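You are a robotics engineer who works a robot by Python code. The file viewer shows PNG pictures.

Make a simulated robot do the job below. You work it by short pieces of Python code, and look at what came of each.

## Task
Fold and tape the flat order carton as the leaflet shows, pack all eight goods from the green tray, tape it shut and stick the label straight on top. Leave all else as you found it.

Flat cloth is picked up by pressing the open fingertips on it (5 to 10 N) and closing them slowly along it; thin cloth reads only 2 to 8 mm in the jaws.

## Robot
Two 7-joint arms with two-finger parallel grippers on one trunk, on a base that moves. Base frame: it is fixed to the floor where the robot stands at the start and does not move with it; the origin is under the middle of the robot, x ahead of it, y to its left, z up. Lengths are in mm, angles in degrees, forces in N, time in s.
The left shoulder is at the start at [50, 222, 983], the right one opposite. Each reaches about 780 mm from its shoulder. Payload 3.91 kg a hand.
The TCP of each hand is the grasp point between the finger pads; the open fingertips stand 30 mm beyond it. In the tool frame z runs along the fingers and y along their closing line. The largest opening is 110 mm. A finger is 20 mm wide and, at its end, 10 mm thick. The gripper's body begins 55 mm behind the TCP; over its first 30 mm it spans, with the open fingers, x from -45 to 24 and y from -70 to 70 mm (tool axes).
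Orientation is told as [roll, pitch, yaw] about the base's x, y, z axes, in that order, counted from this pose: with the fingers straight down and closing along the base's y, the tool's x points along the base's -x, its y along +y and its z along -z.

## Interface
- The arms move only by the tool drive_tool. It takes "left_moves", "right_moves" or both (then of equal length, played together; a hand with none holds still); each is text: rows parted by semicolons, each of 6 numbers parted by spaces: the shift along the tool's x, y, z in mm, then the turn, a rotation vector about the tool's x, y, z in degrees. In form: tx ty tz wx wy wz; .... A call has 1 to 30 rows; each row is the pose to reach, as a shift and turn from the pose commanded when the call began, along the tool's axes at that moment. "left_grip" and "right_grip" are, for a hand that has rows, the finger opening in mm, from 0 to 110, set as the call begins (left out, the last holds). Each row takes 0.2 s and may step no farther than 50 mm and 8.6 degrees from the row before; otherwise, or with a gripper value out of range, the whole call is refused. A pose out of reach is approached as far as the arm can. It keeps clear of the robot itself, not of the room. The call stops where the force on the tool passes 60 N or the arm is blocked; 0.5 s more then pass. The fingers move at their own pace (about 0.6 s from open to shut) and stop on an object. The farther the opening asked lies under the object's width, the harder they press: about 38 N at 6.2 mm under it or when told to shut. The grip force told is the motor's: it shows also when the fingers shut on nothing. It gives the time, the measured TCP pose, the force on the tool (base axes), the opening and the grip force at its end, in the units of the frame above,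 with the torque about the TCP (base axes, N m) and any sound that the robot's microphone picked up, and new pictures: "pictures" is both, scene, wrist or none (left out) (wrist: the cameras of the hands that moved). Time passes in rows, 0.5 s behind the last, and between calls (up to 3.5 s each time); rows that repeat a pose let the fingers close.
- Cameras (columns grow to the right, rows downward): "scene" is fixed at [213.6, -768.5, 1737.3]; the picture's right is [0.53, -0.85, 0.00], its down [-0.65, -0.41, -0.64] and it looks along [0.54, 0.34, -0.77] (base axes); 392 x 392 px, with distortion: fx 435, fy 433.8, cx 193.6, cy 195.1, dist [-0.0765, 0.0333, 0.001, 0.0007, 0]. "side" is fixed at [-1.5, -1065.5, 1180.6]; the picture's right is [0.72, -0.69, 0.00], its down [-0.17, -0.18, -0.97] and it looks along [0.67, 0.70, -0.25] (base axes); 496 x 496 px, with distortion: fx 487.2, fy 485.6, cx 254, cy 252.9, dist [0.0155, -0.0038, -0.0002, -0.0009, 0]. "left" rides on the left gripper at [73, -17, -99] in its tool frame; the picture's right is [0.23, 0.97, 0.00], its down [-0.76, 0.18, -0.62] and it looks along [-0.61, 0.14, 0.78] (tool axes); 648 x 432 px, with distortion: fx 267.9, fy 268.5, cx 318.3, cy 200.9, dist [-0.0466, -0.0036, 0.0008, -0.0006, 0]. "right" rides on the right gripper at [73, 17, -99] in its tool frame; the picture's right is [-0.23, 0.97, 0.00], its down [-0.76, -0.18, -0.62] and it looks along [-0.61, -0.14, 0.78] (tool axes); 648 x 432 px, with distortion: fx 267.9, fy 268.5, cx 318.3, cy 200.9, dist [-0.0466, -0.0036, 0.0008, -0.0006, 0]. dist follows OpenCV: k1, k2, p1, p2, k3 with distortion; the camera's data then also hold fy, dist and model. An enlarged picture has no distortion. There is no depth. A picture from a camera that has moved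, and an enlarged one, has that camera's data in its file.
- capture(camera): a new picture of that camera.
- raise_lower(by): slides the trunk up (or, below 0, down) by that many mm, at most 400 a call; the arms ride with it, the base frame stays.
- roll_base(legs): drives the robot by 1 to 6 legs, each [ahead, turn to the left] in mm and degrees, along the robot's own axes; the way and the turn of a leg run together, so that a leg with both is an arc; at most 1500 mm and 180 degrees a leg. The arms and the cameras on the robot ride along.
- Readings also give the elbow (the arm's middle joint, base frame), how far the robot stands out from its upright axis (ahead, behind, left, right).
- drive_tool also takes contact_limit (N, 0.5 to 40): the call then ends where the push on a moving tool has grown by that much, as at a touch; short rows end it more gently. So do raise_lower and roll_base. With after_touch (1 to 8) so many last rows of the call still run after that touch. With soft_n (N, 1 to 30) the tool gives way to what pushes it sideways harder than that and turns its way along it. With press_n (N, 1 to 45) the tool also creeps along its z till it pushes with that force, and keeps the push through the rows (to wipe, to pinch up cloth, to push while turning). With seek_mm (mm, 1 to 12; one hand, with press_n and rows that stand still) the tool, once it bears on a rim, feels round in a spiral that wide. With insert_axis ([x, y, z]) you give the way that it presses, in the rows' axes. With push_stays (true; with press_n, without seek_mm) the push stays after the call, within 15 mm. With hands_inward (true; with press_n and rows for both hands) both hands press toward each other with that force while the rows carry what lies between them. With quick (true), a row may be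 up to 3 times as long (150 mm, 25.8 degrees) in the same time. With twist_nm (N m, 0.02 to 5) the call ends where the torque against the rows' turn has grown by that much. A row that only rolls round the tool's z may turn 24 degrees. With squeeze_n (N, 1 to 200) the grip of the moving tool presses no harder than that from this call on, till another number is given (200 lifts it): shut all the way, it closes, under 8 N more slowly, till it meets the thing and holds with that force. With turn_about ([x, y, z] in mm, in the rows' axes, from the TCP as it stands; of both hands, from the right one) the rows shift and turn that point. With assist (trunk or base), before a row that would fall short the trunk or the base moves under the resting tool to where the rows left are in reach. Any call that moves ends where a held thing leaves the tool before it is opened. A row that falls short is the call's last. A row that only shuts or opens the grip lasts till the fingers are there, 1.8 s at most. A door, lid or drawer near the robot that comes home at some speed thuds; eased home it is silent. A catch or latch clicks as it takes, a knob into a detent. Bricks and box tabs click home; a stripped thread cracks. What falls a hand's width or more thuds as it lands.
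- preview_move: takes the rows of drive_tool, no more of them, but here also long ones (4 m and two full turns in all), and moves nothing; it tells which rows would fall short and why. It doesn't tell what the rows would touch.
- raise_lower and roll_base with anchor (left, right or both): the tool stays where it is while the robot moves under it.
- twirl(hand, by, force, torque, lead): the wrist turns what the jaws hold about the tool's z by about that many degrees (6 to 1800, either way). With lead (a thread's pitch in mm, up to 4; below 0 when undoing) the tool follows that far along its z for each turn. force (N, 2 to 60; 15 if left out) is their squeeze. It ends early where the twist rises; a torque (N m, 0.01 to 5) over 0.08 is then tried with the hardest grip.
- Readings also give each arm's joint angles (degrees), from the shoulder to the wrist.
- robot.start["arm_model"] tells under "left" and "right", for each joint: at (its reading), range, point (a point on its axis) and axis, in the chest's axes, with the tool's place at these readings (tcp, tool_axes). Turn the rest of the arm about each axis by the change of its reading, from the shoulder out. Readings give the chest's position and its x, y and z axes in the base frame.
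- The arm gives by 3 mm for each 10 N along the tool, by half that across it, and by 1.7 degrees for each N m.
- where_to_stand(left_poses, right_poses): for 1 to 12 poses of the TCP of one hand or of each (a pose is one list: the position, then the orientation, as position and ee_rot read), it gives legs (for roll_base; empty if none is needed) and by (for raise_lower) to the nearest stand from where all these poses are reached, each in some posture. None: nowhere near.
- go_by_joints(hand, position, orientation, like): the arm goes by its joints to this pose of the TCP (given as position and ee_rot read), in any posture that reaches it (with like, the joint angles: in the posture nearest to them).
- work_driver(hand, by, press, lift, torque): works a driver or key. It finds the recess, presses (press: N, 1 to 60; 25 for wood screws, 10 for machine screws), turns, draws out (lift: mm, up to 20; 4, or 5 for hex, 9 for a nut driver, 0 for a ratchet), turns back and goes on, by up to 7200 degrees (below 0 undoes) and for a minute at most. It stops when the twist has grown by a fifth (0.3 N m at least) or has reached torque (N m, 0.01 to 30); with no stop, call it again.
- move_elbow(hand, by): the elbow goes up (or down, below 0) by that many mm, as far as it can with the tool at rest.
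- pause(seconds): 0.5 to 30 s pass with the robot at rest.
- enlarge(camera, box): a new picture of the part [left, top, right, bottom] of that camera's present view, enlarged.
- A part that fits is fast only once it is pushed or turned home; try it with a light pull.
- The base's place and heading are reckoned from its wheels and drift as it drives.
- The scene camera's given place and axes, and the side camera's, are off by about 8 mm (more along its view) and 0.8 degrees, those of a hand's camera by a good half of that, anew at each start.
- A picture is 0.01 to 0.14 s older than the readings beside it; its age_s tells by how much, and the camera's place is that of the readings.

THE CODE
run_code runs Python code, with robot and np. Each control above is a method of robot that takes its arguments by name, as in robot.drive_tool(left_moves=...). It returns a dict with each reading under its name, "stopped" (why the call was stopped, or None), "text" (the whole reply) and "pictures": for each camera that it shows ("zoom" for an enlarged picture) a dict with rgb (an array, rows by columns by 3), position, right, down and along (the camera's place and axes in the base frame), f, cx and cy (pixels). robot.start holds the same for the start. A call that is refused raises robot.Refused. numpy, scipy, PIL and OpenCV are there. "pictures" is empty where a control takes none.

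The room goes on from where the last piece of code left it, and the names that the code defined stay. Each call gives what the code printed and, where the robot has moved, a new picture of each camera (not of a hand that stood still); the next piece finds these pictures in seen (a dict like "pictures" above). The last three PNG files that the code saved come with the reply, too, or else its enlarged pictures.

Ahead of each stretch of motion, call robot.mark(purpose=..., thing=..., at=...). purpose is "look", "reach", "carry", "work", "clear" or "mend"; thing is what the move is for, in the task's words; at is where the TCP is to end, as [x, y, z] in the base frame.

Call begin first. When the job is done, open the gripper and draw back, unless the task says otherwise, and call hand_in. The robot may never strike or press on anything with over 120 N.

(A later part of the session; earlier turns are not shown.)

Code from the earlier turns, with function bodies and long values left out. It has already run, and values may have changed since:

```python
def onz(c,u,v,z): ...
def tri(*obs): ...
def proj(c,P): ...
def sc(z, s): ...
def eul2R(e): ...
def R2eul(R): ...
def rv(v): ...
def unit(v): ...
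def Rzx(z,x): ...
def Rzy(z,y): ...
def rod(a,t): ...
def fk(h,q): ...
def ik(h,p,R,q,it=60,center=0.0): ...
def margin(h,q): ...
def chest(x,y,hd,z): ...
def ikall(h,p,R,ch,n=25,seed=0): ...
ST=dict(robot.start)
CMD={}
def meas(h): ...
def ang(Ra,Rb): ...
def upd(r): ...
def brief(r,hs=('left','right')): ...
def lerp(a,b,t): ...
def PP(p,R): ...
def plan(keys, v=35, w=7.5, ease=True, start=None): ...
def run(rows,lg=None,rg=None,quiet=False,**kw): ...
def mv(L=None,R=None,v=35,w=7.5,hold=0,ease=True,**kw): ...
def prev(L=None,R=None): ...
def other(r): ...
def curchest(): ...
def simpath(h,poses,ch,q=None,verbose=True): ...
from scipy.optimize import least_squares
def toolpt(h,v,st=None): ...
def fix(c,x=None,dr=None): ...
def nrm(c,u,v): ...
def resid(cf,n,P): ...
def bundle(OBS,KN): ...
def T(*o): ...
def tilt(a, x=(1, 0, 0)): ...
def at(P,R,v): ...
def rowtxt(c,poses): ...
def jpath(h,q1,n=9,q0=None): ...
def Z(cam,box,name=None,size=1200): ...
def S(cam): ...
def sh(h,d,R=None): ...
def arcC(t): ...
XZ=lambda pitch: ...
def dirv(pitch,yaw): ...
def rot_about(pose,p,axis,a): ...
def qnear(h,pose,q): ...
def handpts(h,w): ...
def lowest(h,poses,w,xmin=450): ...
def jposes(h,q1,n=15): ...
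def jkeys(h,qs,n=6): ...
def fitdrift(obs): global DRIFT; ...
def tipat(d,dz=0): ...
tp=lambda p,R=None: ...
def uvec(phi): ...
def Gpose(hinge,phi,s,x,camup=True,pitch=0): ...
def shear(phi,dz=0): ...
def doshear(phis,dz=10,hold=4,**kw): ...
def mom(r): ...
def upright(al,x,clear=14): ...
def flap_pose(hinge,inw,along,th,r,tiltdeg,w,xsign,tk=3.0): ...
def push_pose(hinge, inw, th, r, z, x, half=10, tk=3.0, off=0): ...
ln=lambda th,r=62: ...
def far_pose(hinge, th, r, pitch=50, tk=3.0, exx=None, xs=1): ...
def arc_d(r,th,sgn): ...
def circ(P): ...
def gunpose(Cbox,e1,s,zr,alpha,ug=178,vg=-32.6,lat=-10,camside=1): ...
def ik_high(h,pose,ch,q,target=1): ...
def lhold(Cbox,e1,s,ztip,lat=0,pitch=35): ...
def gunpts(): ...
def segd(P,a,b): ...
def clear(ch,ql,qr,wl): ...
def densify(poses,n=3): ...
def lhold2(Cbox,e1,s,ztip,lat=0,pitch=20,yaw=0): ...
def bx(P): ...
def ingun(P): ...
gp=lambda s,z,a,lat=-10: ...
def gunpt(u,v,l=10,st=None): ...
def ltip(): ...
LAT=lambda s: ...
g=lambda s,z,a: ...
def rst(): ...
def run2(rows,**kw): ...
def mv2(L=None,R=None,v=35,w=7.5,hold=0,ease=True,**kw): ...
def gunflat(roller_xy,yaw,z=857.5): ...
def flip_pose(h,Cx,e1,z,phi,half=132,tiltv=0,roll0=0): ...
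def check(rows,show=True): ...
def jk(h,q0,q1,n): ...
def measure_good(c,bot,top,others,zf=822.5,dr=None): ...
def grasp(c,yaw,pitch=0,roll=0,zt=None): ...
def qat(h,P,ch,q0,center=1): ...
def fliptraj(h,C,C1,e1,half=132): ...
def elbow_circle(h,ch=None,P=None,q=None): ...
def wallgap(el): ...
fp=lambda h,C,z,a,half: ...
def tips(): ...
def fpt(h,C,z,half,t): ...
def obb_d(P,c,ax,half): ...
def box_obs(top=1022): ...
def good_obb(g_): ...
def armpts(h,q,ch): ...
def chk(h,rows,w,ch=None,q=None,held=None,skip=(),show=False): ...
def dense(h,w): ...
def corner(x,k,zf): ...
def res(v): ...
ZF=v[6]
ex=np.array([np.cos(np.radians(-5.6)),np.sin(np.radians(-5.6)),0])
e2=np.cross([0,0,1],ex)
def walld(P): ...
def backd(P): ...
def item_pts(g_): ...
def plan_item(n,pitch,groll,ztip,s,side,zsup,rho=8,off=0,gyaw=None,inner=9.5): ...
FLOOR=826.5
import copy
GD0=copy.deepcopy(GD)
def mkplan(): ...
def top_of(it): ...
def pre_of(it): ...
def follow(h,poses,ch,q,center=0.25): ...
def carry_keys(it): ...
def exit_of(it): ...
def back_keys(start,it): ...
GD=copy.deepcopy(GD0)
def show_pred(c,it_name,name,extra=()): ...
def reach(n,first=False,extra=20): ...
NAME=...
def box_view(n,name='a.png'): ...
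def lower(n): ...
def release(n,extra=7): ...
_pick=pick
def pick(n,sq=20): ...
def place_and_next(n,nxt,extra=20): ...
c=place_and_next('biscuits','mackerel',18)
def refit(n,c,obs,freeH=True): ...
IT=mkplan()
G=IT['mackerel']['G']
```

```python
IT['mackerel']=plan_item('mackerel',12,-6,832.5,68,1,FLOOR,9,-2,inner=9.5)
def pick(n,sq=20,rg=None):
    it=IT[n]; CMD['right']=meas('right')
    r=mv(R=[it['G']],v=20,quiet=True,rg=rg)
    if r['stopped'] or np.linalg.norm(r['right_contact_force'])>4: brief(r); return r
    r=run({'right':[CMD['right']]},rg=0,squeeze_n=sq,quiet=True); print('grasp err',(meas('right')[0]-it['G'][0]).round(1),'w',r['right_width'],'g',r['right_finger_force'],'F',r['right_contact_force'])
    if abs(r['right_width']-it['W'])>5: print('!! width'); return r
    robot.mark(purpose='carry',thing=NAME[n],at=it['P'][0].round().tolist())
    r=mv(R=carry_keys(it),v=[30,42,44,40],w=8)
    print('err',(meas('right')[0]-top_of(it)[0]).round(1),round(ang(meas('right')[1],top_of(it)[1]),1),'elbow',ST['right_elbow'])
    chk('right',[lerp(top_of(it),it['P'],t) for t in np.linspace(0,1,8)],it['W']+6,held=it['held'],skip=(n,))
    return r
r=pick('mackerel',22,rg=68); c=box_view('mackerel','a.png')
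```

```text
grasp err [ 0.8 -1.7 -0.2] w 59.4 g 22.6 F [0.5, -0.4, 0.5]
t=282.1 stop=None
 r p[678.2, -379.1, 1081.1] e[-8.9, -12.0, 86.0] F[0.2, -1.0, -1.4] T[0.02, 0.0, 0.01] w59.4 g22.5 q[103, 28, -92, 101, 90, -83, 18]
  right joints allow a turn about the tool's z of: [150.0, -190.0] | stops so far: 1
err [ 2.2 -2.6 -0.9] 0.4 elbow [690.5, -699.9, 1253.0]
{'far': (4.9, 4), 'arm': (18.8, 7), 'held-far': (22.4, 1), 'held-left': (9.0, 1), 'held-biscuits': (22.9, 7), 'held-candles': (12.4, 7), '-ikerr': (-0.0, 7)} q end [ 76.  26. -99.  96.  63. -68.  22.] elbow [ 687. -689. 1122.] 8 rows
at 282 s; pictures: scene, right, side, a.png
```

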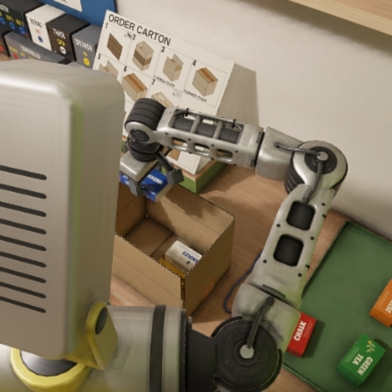

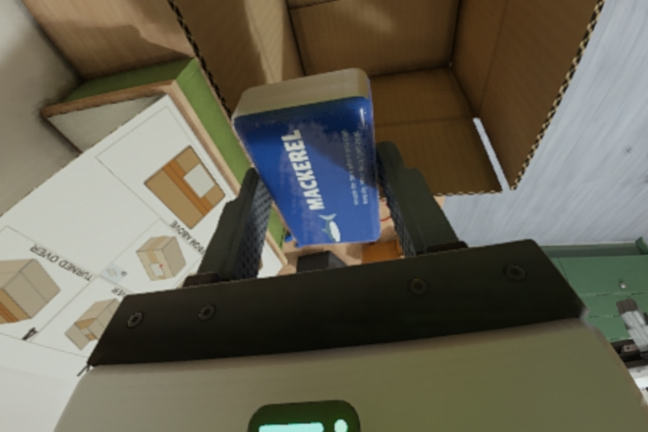

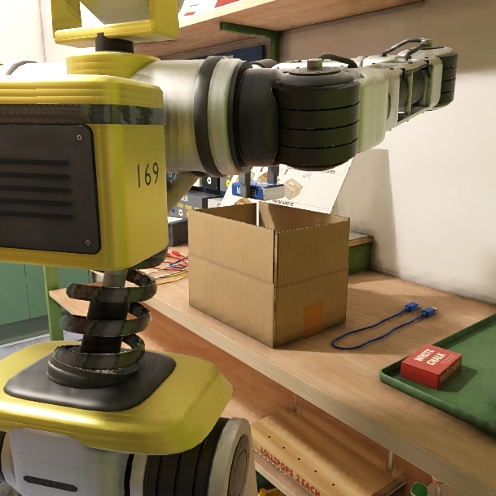

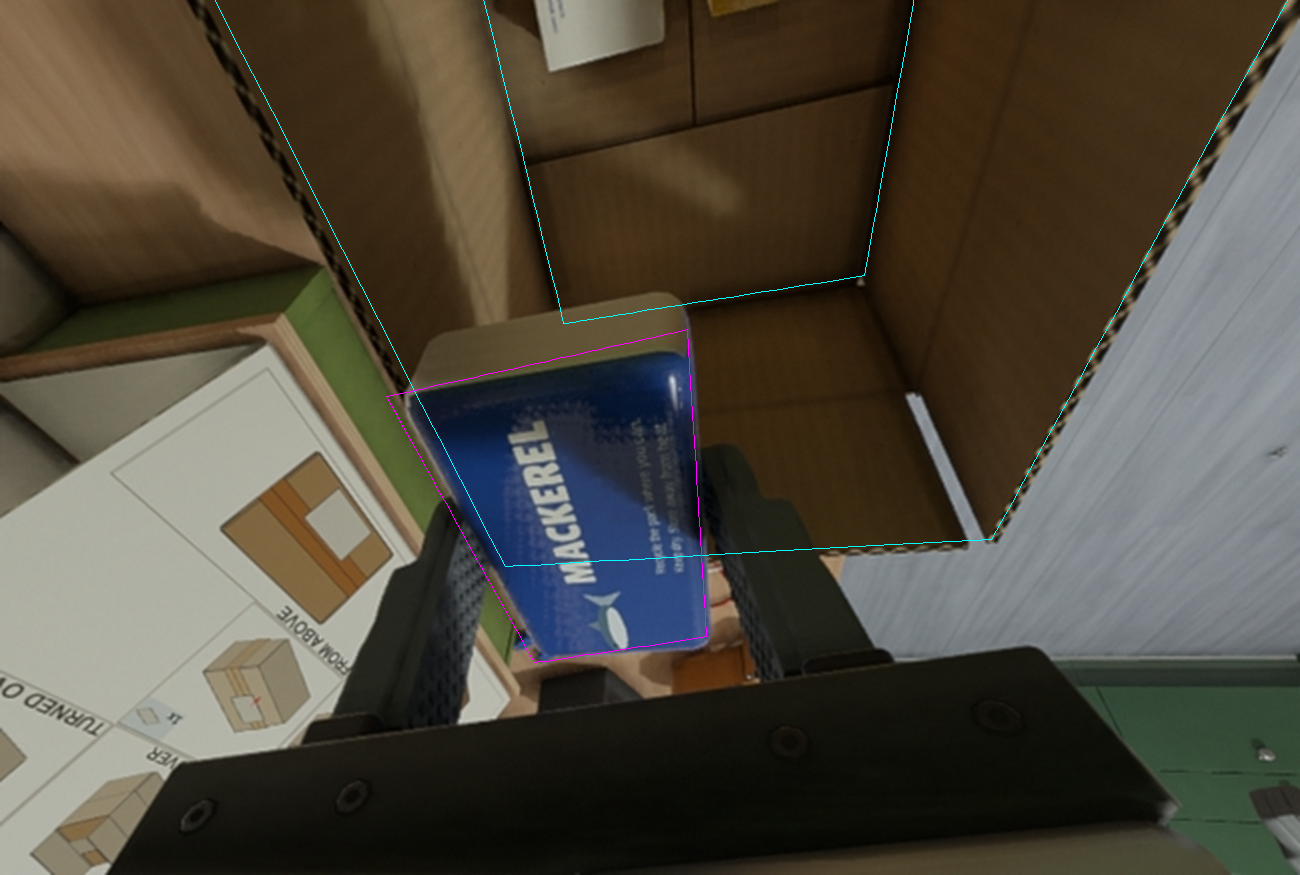

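```python
it=IT['mackerel']; it['P']=(it['P'][0]-e2*2.5,it['P'][1])
c=place_and_next('mackerel','cocoa',16)
```

```text
err [0.3 1.3 0.4] F [-0.6 -0.3 -2.1] elbow [695.4, -681.8, 1149.6]
t=285.5 stop=stopped in row 4 (right hand): the force on the tool changed by as much as was asked; the commanded pose now lies on the row's line, as far along as the tool got
 r p[676.8, -380.0, 865.7] e[-9.2, -11.8, 86.5] F[0.2, -0.2, 1.6] T[-0.01, 0.04, 0.0] w59.4 g21.8 q[83, 25, -107, 97, 66, -63, 24]
  right joints allow a turn about the tool's z of: [200.0, -200.0] | stops so far: 1 | stopped in row 4 (right hand): the force on the tool changed by as much as was asked; the commanded pose now lies on the row's line, as far along as the tool got
at [ 1.  -1.  -0.8]
released 67.1 [-0.5, 0.7, 0.6] None []
!! off target right [-3.2 -0.6  1.4] 0.3715465622044173
t=292.0 stop=None
 r p[814.0, -1009.2, 930.4] e[-0.1, 15.0, 75.1] F[0.7, -0.4, -0.5] T[-0.03, 0.04, -0.02] w66.3 g0.1 q[92, 94, -107, 73, 80, -82, -64]
  right joints allow a turn about the tool's z of: [230.0, -100.0] | stops so far: 1
err [-3.2 -0.6  1.4] 0.4 elbow [546.6, -984.5, 1183.9]
at 292 s; pictures: scene, right, side, b.png, a.png
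```

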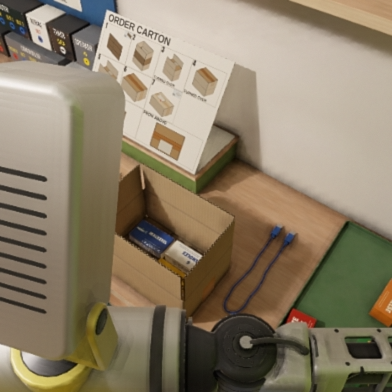

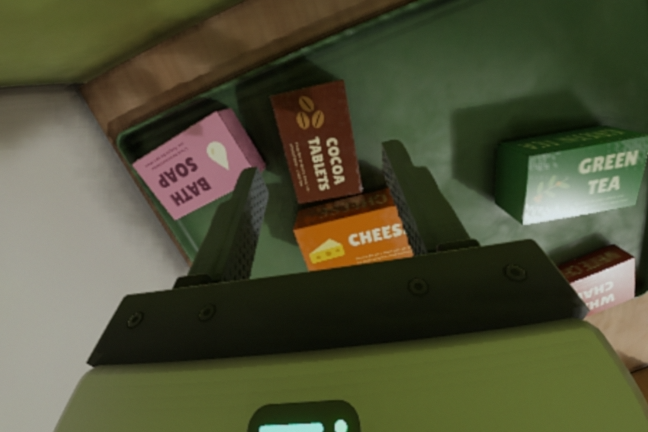

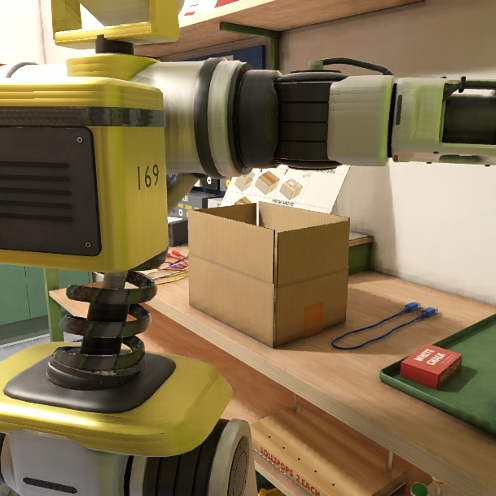

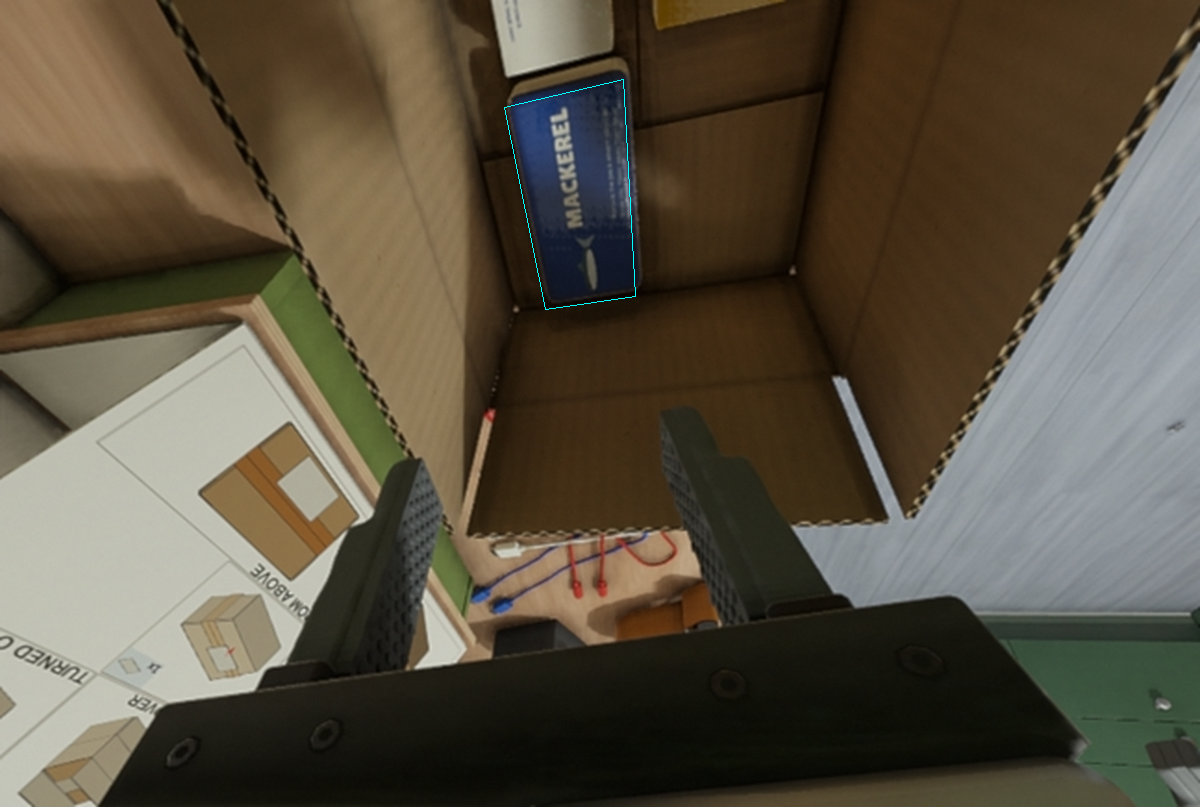

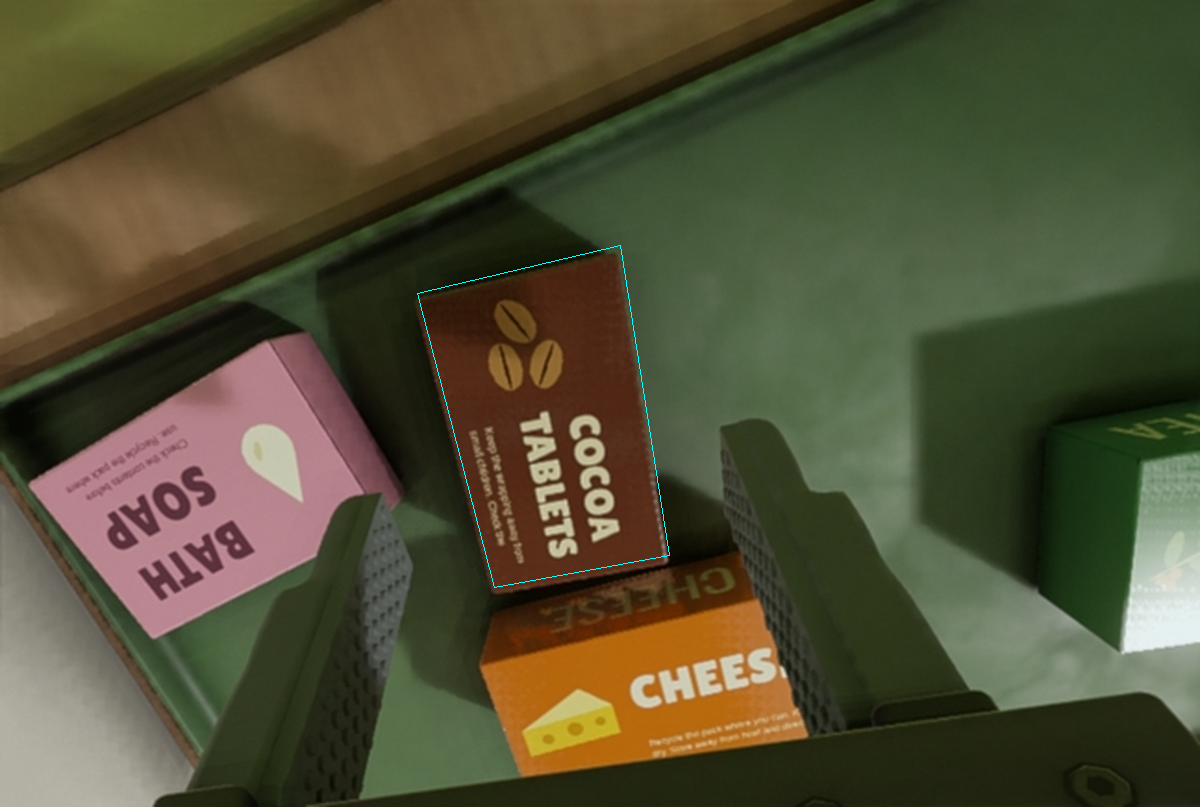

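```python
SOAPPIC=c
r=pick('cocoa',20); c=box_view('cocoa','a.png')
```

```text
grasp err [-0.1  1.  -0.3] w 49.6 g 18.4 F [0.8, 0.3, 0.5]
t=298.9 stop=None
 r p[604.2, -476.2, 1091.5] e[9.2, 14.7, 86.9] F[0.1, -0.2, -1.4] T[0.01, 0.01, 0.01] w49.6 g18.5 q[109, 30, -97, 105, 120, -100, 19]
  right joints allow a turn about the tool's z of: [180.0, -190.0] | stops so far: 1
err [-1.  -0.1  2. ] 0.2 elbow [686.4, -714.1, 1274.1]
{'near': (6.3, 7), 'held-near': (26.8, 2), 'right': (14.3, 7), 'held-right': (29.1, 1), 'biscuits': (12.4, 7), 'held-biscuits': (0.0, 7), 'candles': (22.2, 7), 'held-candles': (26.7, 7), 'margin': (15.6, 0), '-ikerr': (-0.0, 7)} q end [  88.   29. -106.  104.   98.  -85.   18.] elbow [ 695. -701. 1175.] 8 rows
at 299 s; pictures: scene, right, side, a.png
```

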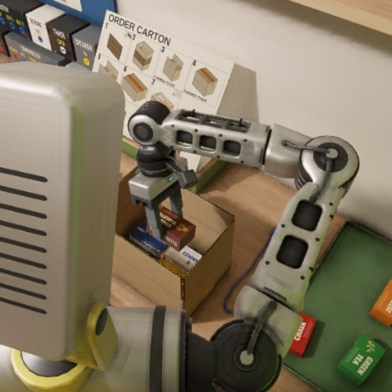

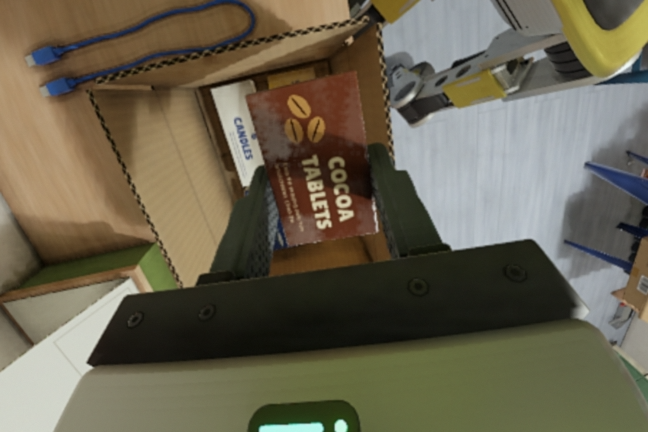

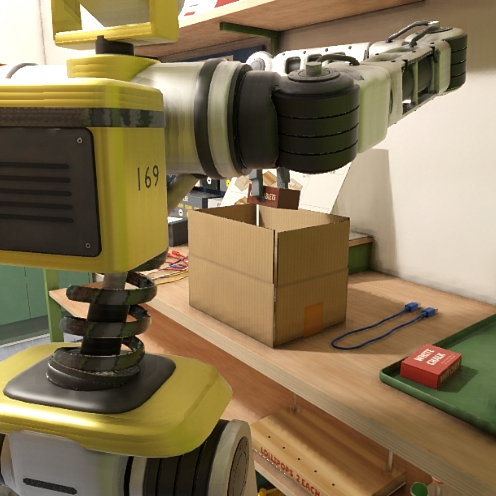

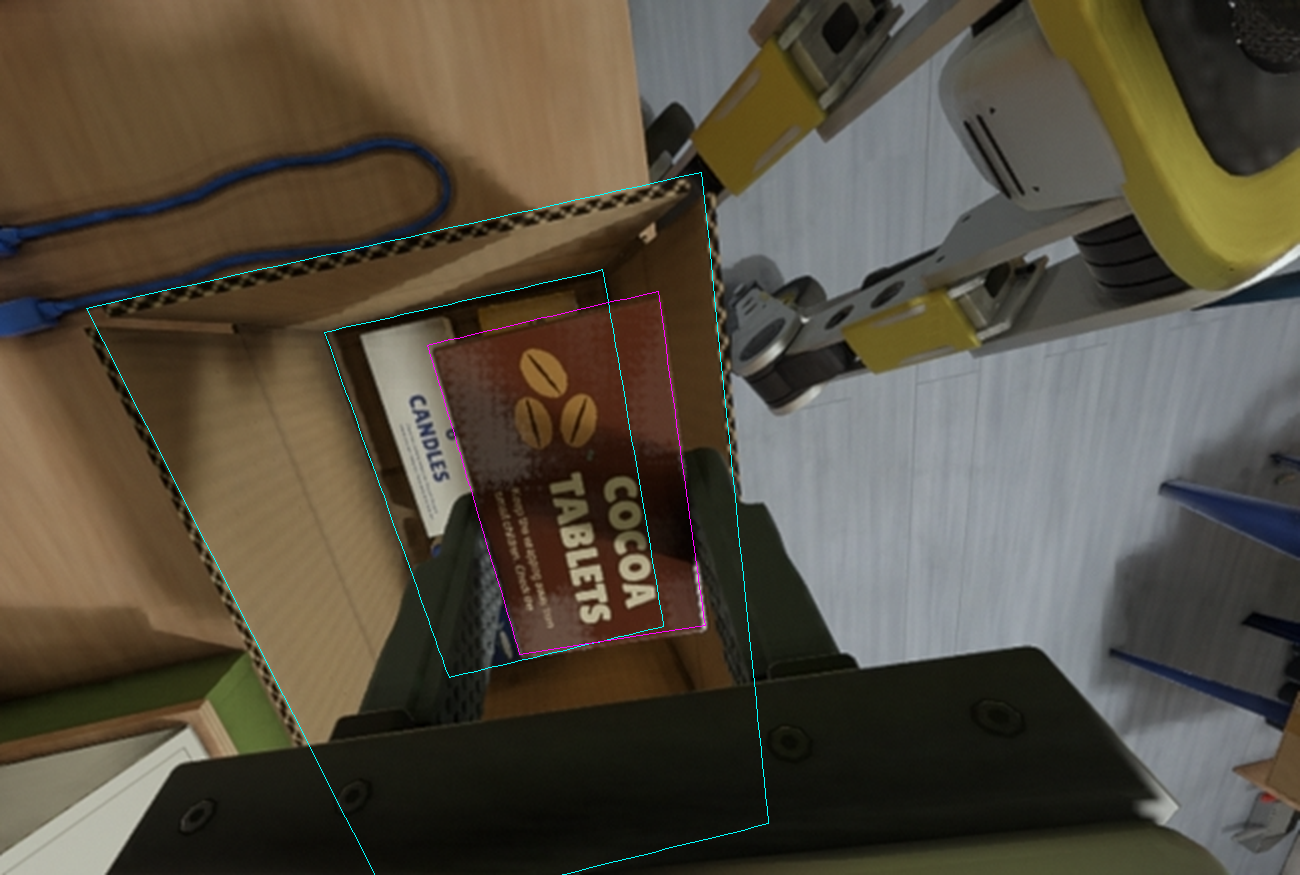

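```python
GD['mackerel']['c']=GD['mackerel']['c']-ex*2-e2*1
IT['cheese']=plan_item('cheese',5,0,839,68,-1,FLOOR,9,0,inner=13)
c=place_and_next('cocoa','cheese',20)
```

```text
err [-1.6 -1.  -2.8] F [-1.1  0.3 -0.3] elbow [694.1, -699.8, 1190.3]
t=301.9 stop=stopped in row 3 (right hand): the force on the tool changed by as much as was asked; the commanded pose now lies on the row's line, as far along as the tool got
 r p[604.6, -475.4, 912.5] e[9.3, 14.9, 87.0] F[1.2, 0.8, -0.8] T[-0.07, 0.03, -0.01] w49.6 g18.4 q[92, 28, -109, 104, 100, -83, 18]
  right joints allow a turn about the tool's z of: [170.0, -190.0] | stops so far: 1 | stopped in row 3 (right hand): the force on the tool changed by as much as was asked; the commanded pose now lies on the row's line, as far along as the tool got
at [-0.6  0.7 -0.2]
released 58.4 [-0.1, -0.7, -0.2] None []
!! off target right [-1.8 -3.1 -0.1] 0.4787695493259863
t=308.1 stop=None
 r p[812.4, -941.4, 930.8] e[0.0, -5.2, -10.6] F[0.5, 0.3, -0.1] T[-0.04, 0.01, -0.01] w70.5 g0.1 q[107, 101, -116, 86, 85, -76, 27]
  right joints allow a turn about the tool's z of: [140.0, -200.0] | stops so far: 1
err [-1.8 -3.1 -0.1] 0.5 elbow [517.9, -1000.8, 1167.8]
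at 308 s; pictures: scene, right, side, b.png, a.png
```

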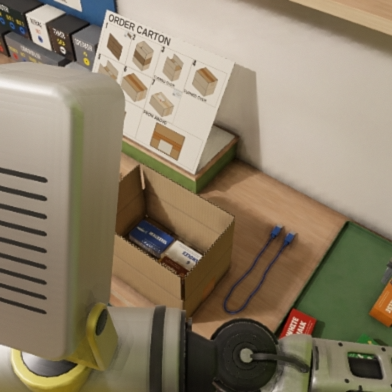

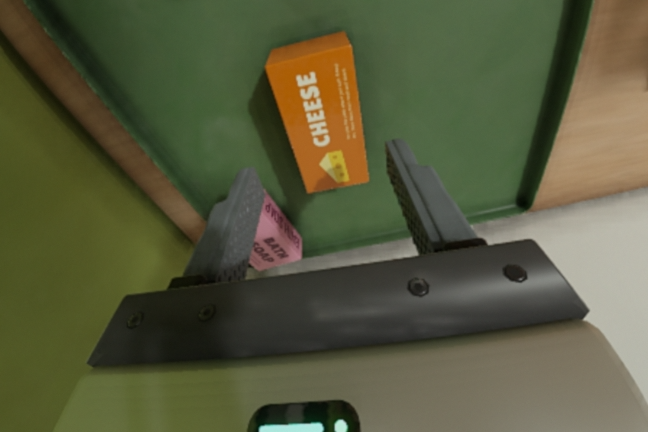

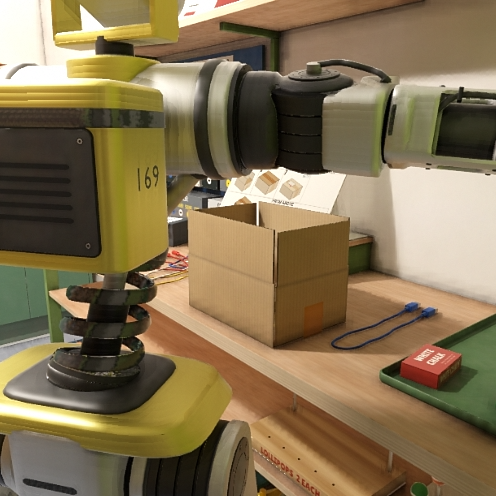

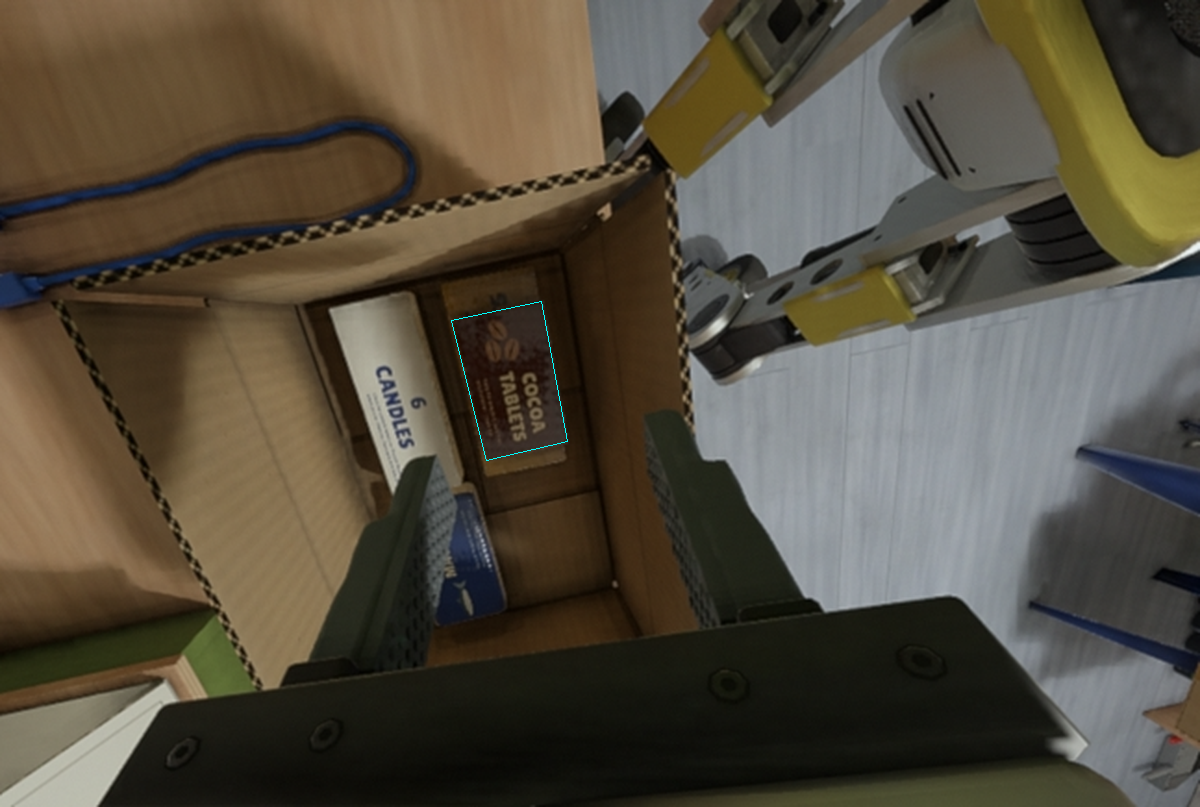

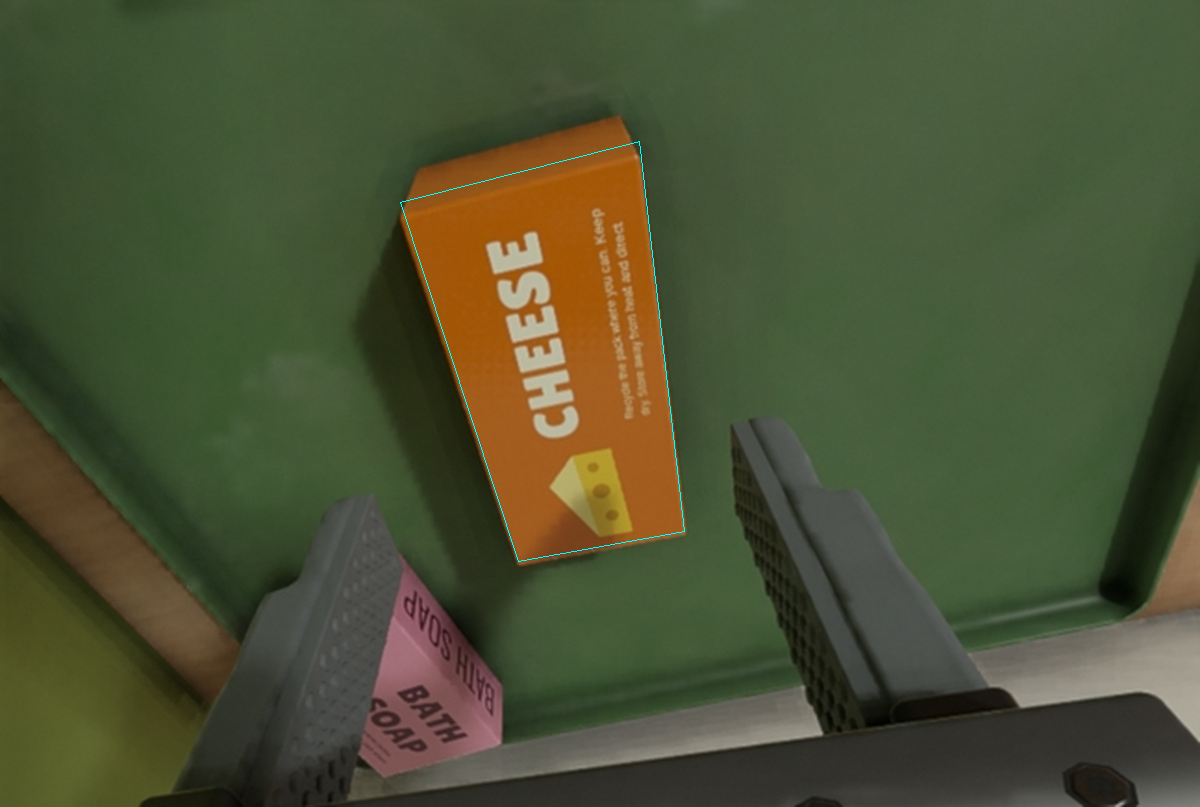

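```python
refit('cheese',c,[((401,217),(-1,-1,1)),((639,156),(-1,1,1)),((685,534),(1,1,1)),((519,565),(1,-1,1)),((421,168),(-1,-1,0)),((619,116),(-1,1,0))])
IT['cheese']=plan_item('cheese',5,0,839,67,-1,FLOOR,9,0,inner=13)
r=pick('cheese',20); c=box_view('cheese','a.png')
```

```text
cheese [ 816.8 -938.8  -10.2  101.4   49.6   34.4] -> [ 818.2 -939.3   -9.9  100.2   49.4   34.8] res 0.6
grasp err [-0.2 -0.4  1.4] w 49.7 g 18.8 F [-0.2, -0.5, 0.3]
t=315.3 stop=None
 r p[615.5, -365.7, 1090.4] e[9.4, -5.1, 83.6] F[0.2, -0.4, -1.7] T[0.0, 0.02, 0.0] w49.7 g18.4 q[106, 22, -94, 94, 113, -84, 17]
  right joints allow a turn about the tool's z of: [180.0, -190.0] | stops so far: 1
err [ 0.1  0.2 -1. ] 0.4 elbow [680.6, -673.7, 1267.8]
{'near': (6.6, 7), 'held-near': (26.0, 7), 'left': (24.3, 5), 'held-left': (11.4, 1), 'mackerel': (5.0, 7), 'held-mackerel': (17.8, 7), 'held-biscuits': (17.1, 6), 'held-candles': (24.5, 7), '-ikerr': (-0.0, 7)} q end [ 78.  21. -98.  91.  85. -71.  16.] elbow [ 685. -664. 1126.] 8 rows
at 315 s; pictures: scene, right, side, a.png
```

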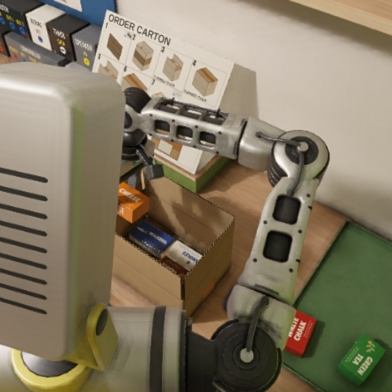

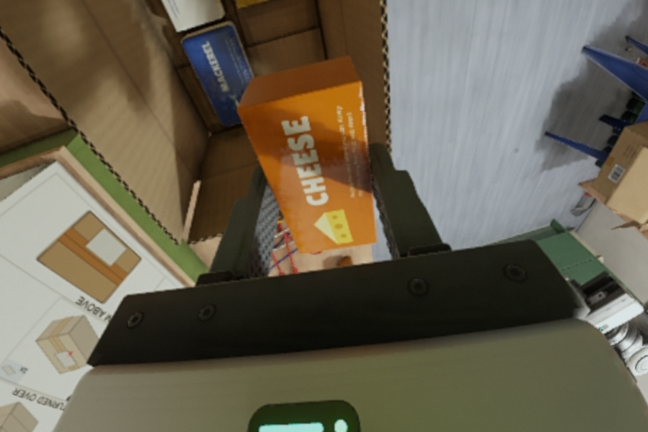

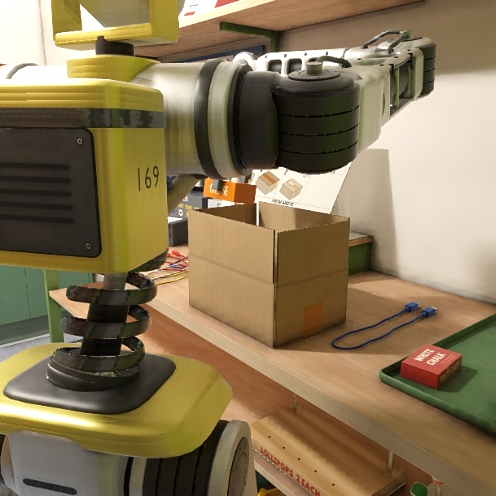

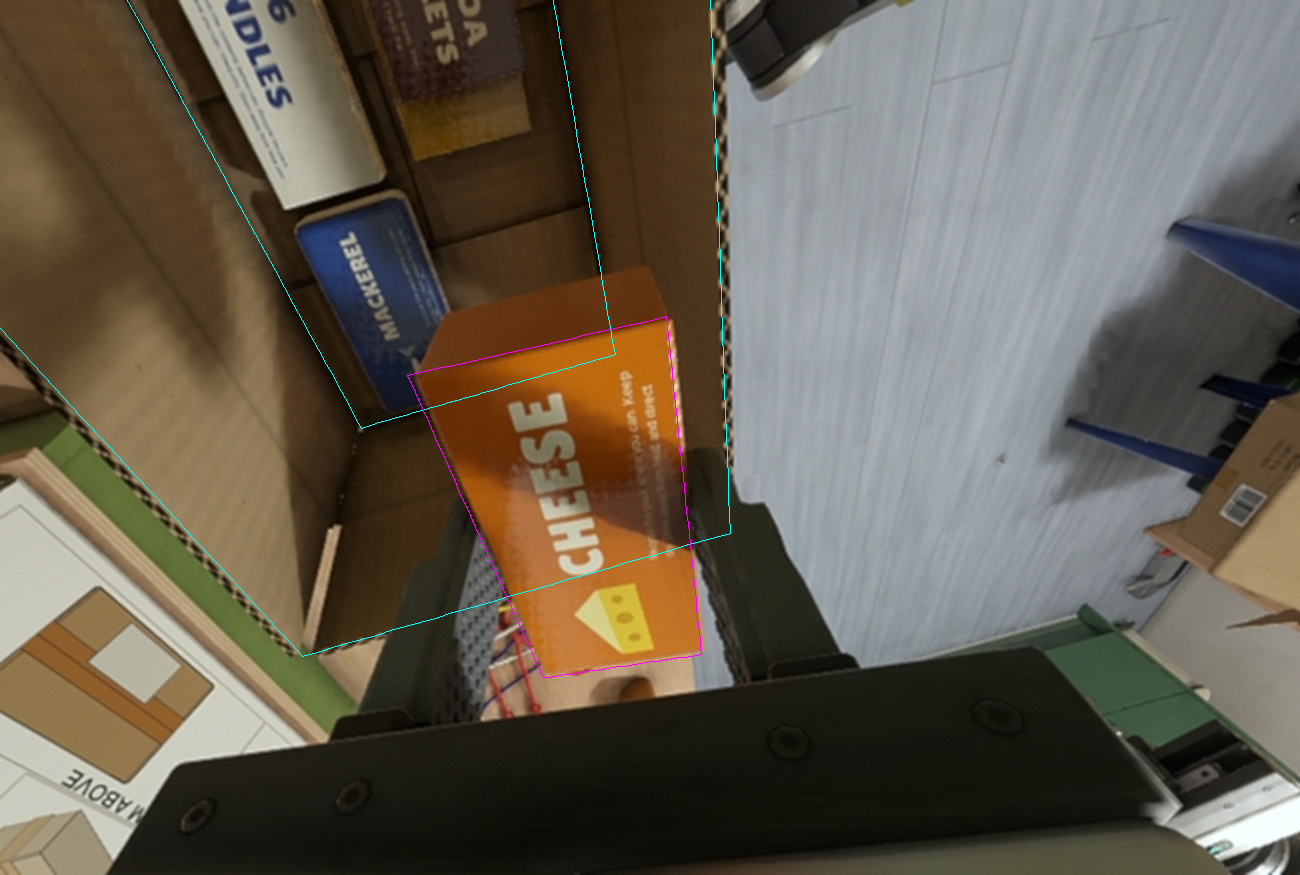

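```python
IT['tea']=plan_item('tea',-15,0,844,-60,1,FLOOR+GD0['candles']['H'],9,8,inner=12)
c=place_and_next('cheese','tea',20)
```

```text
!! off target right [-3.2 -0.6  3.2] 0.32739104566170546
err [-3.2 -0.6  3.2] F [ 0.   0.6 -1.9] elbow [685.9, -650.8, 1167.8]
t=318.6 stop=stopped in row 4 (right hand): the force on the tool changed by as much as was asked; the commanded pose now lies on the row's line, as far along as the tool got
 r p[616.2, -366.9, 877.4] e[8.9, -4.9, 83.8] F[0.7, -0.2, -1.9] T[0.0, -0.03, -0.03] w49.7 g19.2 q[86, 19, -108, 92, 94, -63, 16]
  right joints allow a turn about the tool's z of: [170.0, -180.0] | stops so far: 1 | stopped in row 4 (right hand): the force on the tool changed by as much as was asked; the commanded pose now lies on the row's line, as far along as the tool got
at [ 0.8 -1.   1.5]
released 57.5 [0.0, -0.2, 0.3] None []
t=325.2 stop=None
 r p[662.5, -921.4, 935.5] e[-0.2, 15.2, -15.0] F[-0.3, 0.5, 0.3] T[-0.01, 0.0, 0.03] w73.7 g0.1 q[104, 117, -111, 107, 90, -96, 36]
  right joints allow a turn about the tool's z of: [130.0, -200.0] | stops so far: 1
err [-1.6  1.   0.5] 0.3 elbow [436.9, -1017.7, 1152.3]
at 325 s; pictures: scene, right, side, b.png, a.png
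```

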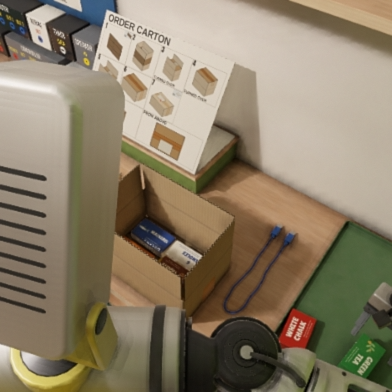

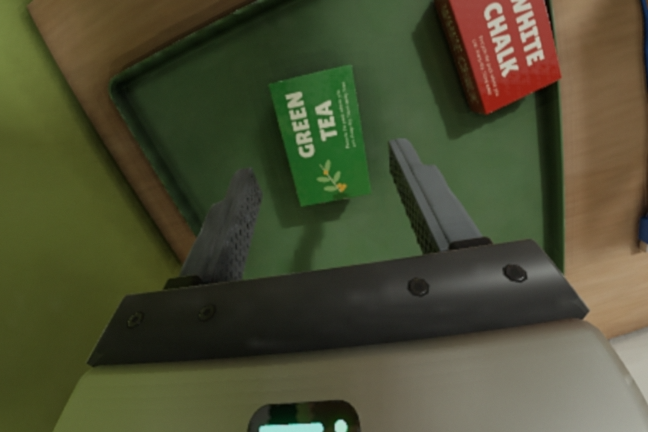

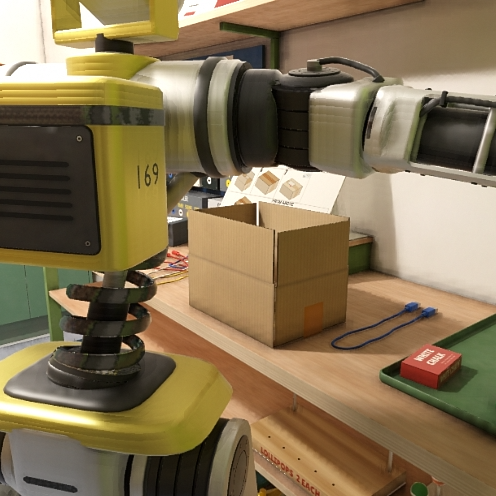

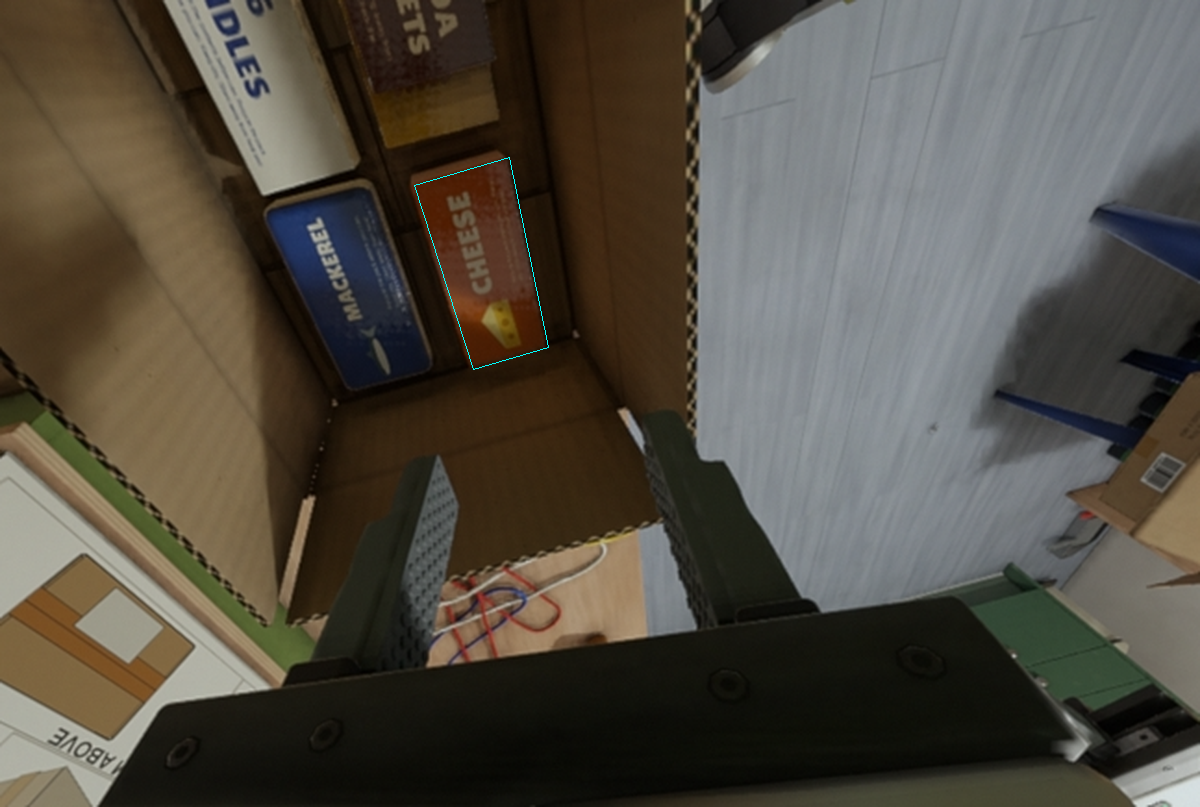

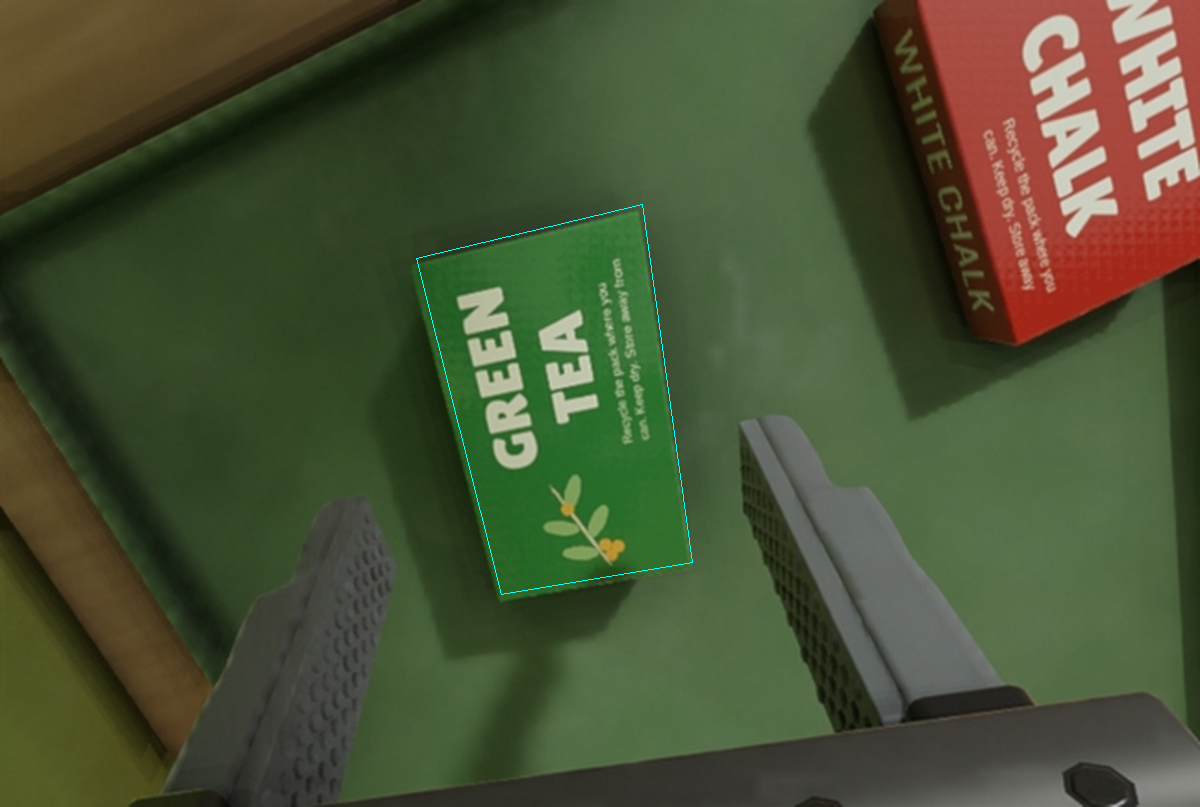

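```python
r=pick('tea',20); c=box_view('tea','a.png')
refit('soap',SOAPPIC,[((270,340),(-1,-1,1)),((29,482),(1,-1,1)),((154,638),(1,1,1)),((303,334),(-1,-1,0)),((403,497),(-1,1,0))])
for u,v_ in((0,388),(160,316),(320,244),(870,0)): print('rim outer',onz(fix(SOAPPIC),u,v_,837).round(1))
for u,v_ in((10,400),(230,298),(330,262)): print('rim inner',onz(fix(SOAPPIC),u,v_,837).round(1))
```

```text
grasp err [1.8 0.4 0.8] w 53.6 g 17.9 F [0.3, -0.3, 0.7]
!! off target right [ 3.4 -0.9  1.5] 0.26709063124862226
t=332.1 stop=None
 r p[669.1, -480.9, 1097.3] e[-9.5, 15.0, 81.9] F[0.9, -0.6, -0.2] T[-0.02, 0.02, -0.02] w53.3 g16.7 q[114, 29, -102, 103, 106, -103, 17]
  right joints allow a turn about the tool's z of: [170.0, -190.0] | stops so far: 1
err [ 3.4 -0.9  1.5] 0.3 elbow [674.0, -714.0, 1295.1]
{'far': (4.8, 5), 'held-far': (22.1, 2), 'right': (15.2, 7), 'held-right': (23.7, 7), 'cocoa': (4.9, 7), 'held-cocoa': (18.1, 7), 'biscuits': (9.4, 7), 'held-biscuits': (22.0, 7), 'candles': (19.2, 7), 'held-candles': (1.0, 7), 'margin': (14.1, 0), '-ikerr': (-0.0, 7)} q end [  93.   27. -112.  103.   85.  -87.   23.] elbow [ 696. -693. 1193.] 8 rows
soap [  909.5 -1048.4     0.2    83.4    55.2    28.5] -> [  911.4 -1046.3     0.4    83.7    55.2    27.4] res 0.8
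rim outer [  952.9 -1100.1   837. ]
rim outer [  898.1 -1094.5   837. ]
rim outer [  848.4 -1089.4   837. ]
rim outer [  708.3 -1074.4   837. ]
rim inner [  952.7 -1096.2   837. ]
rim inner [  877.8 -1089.4   837. ]
rim inner [  848.5 -1084.6   837. ]
at 332 s; pictures: scene, right, side, a.png
```

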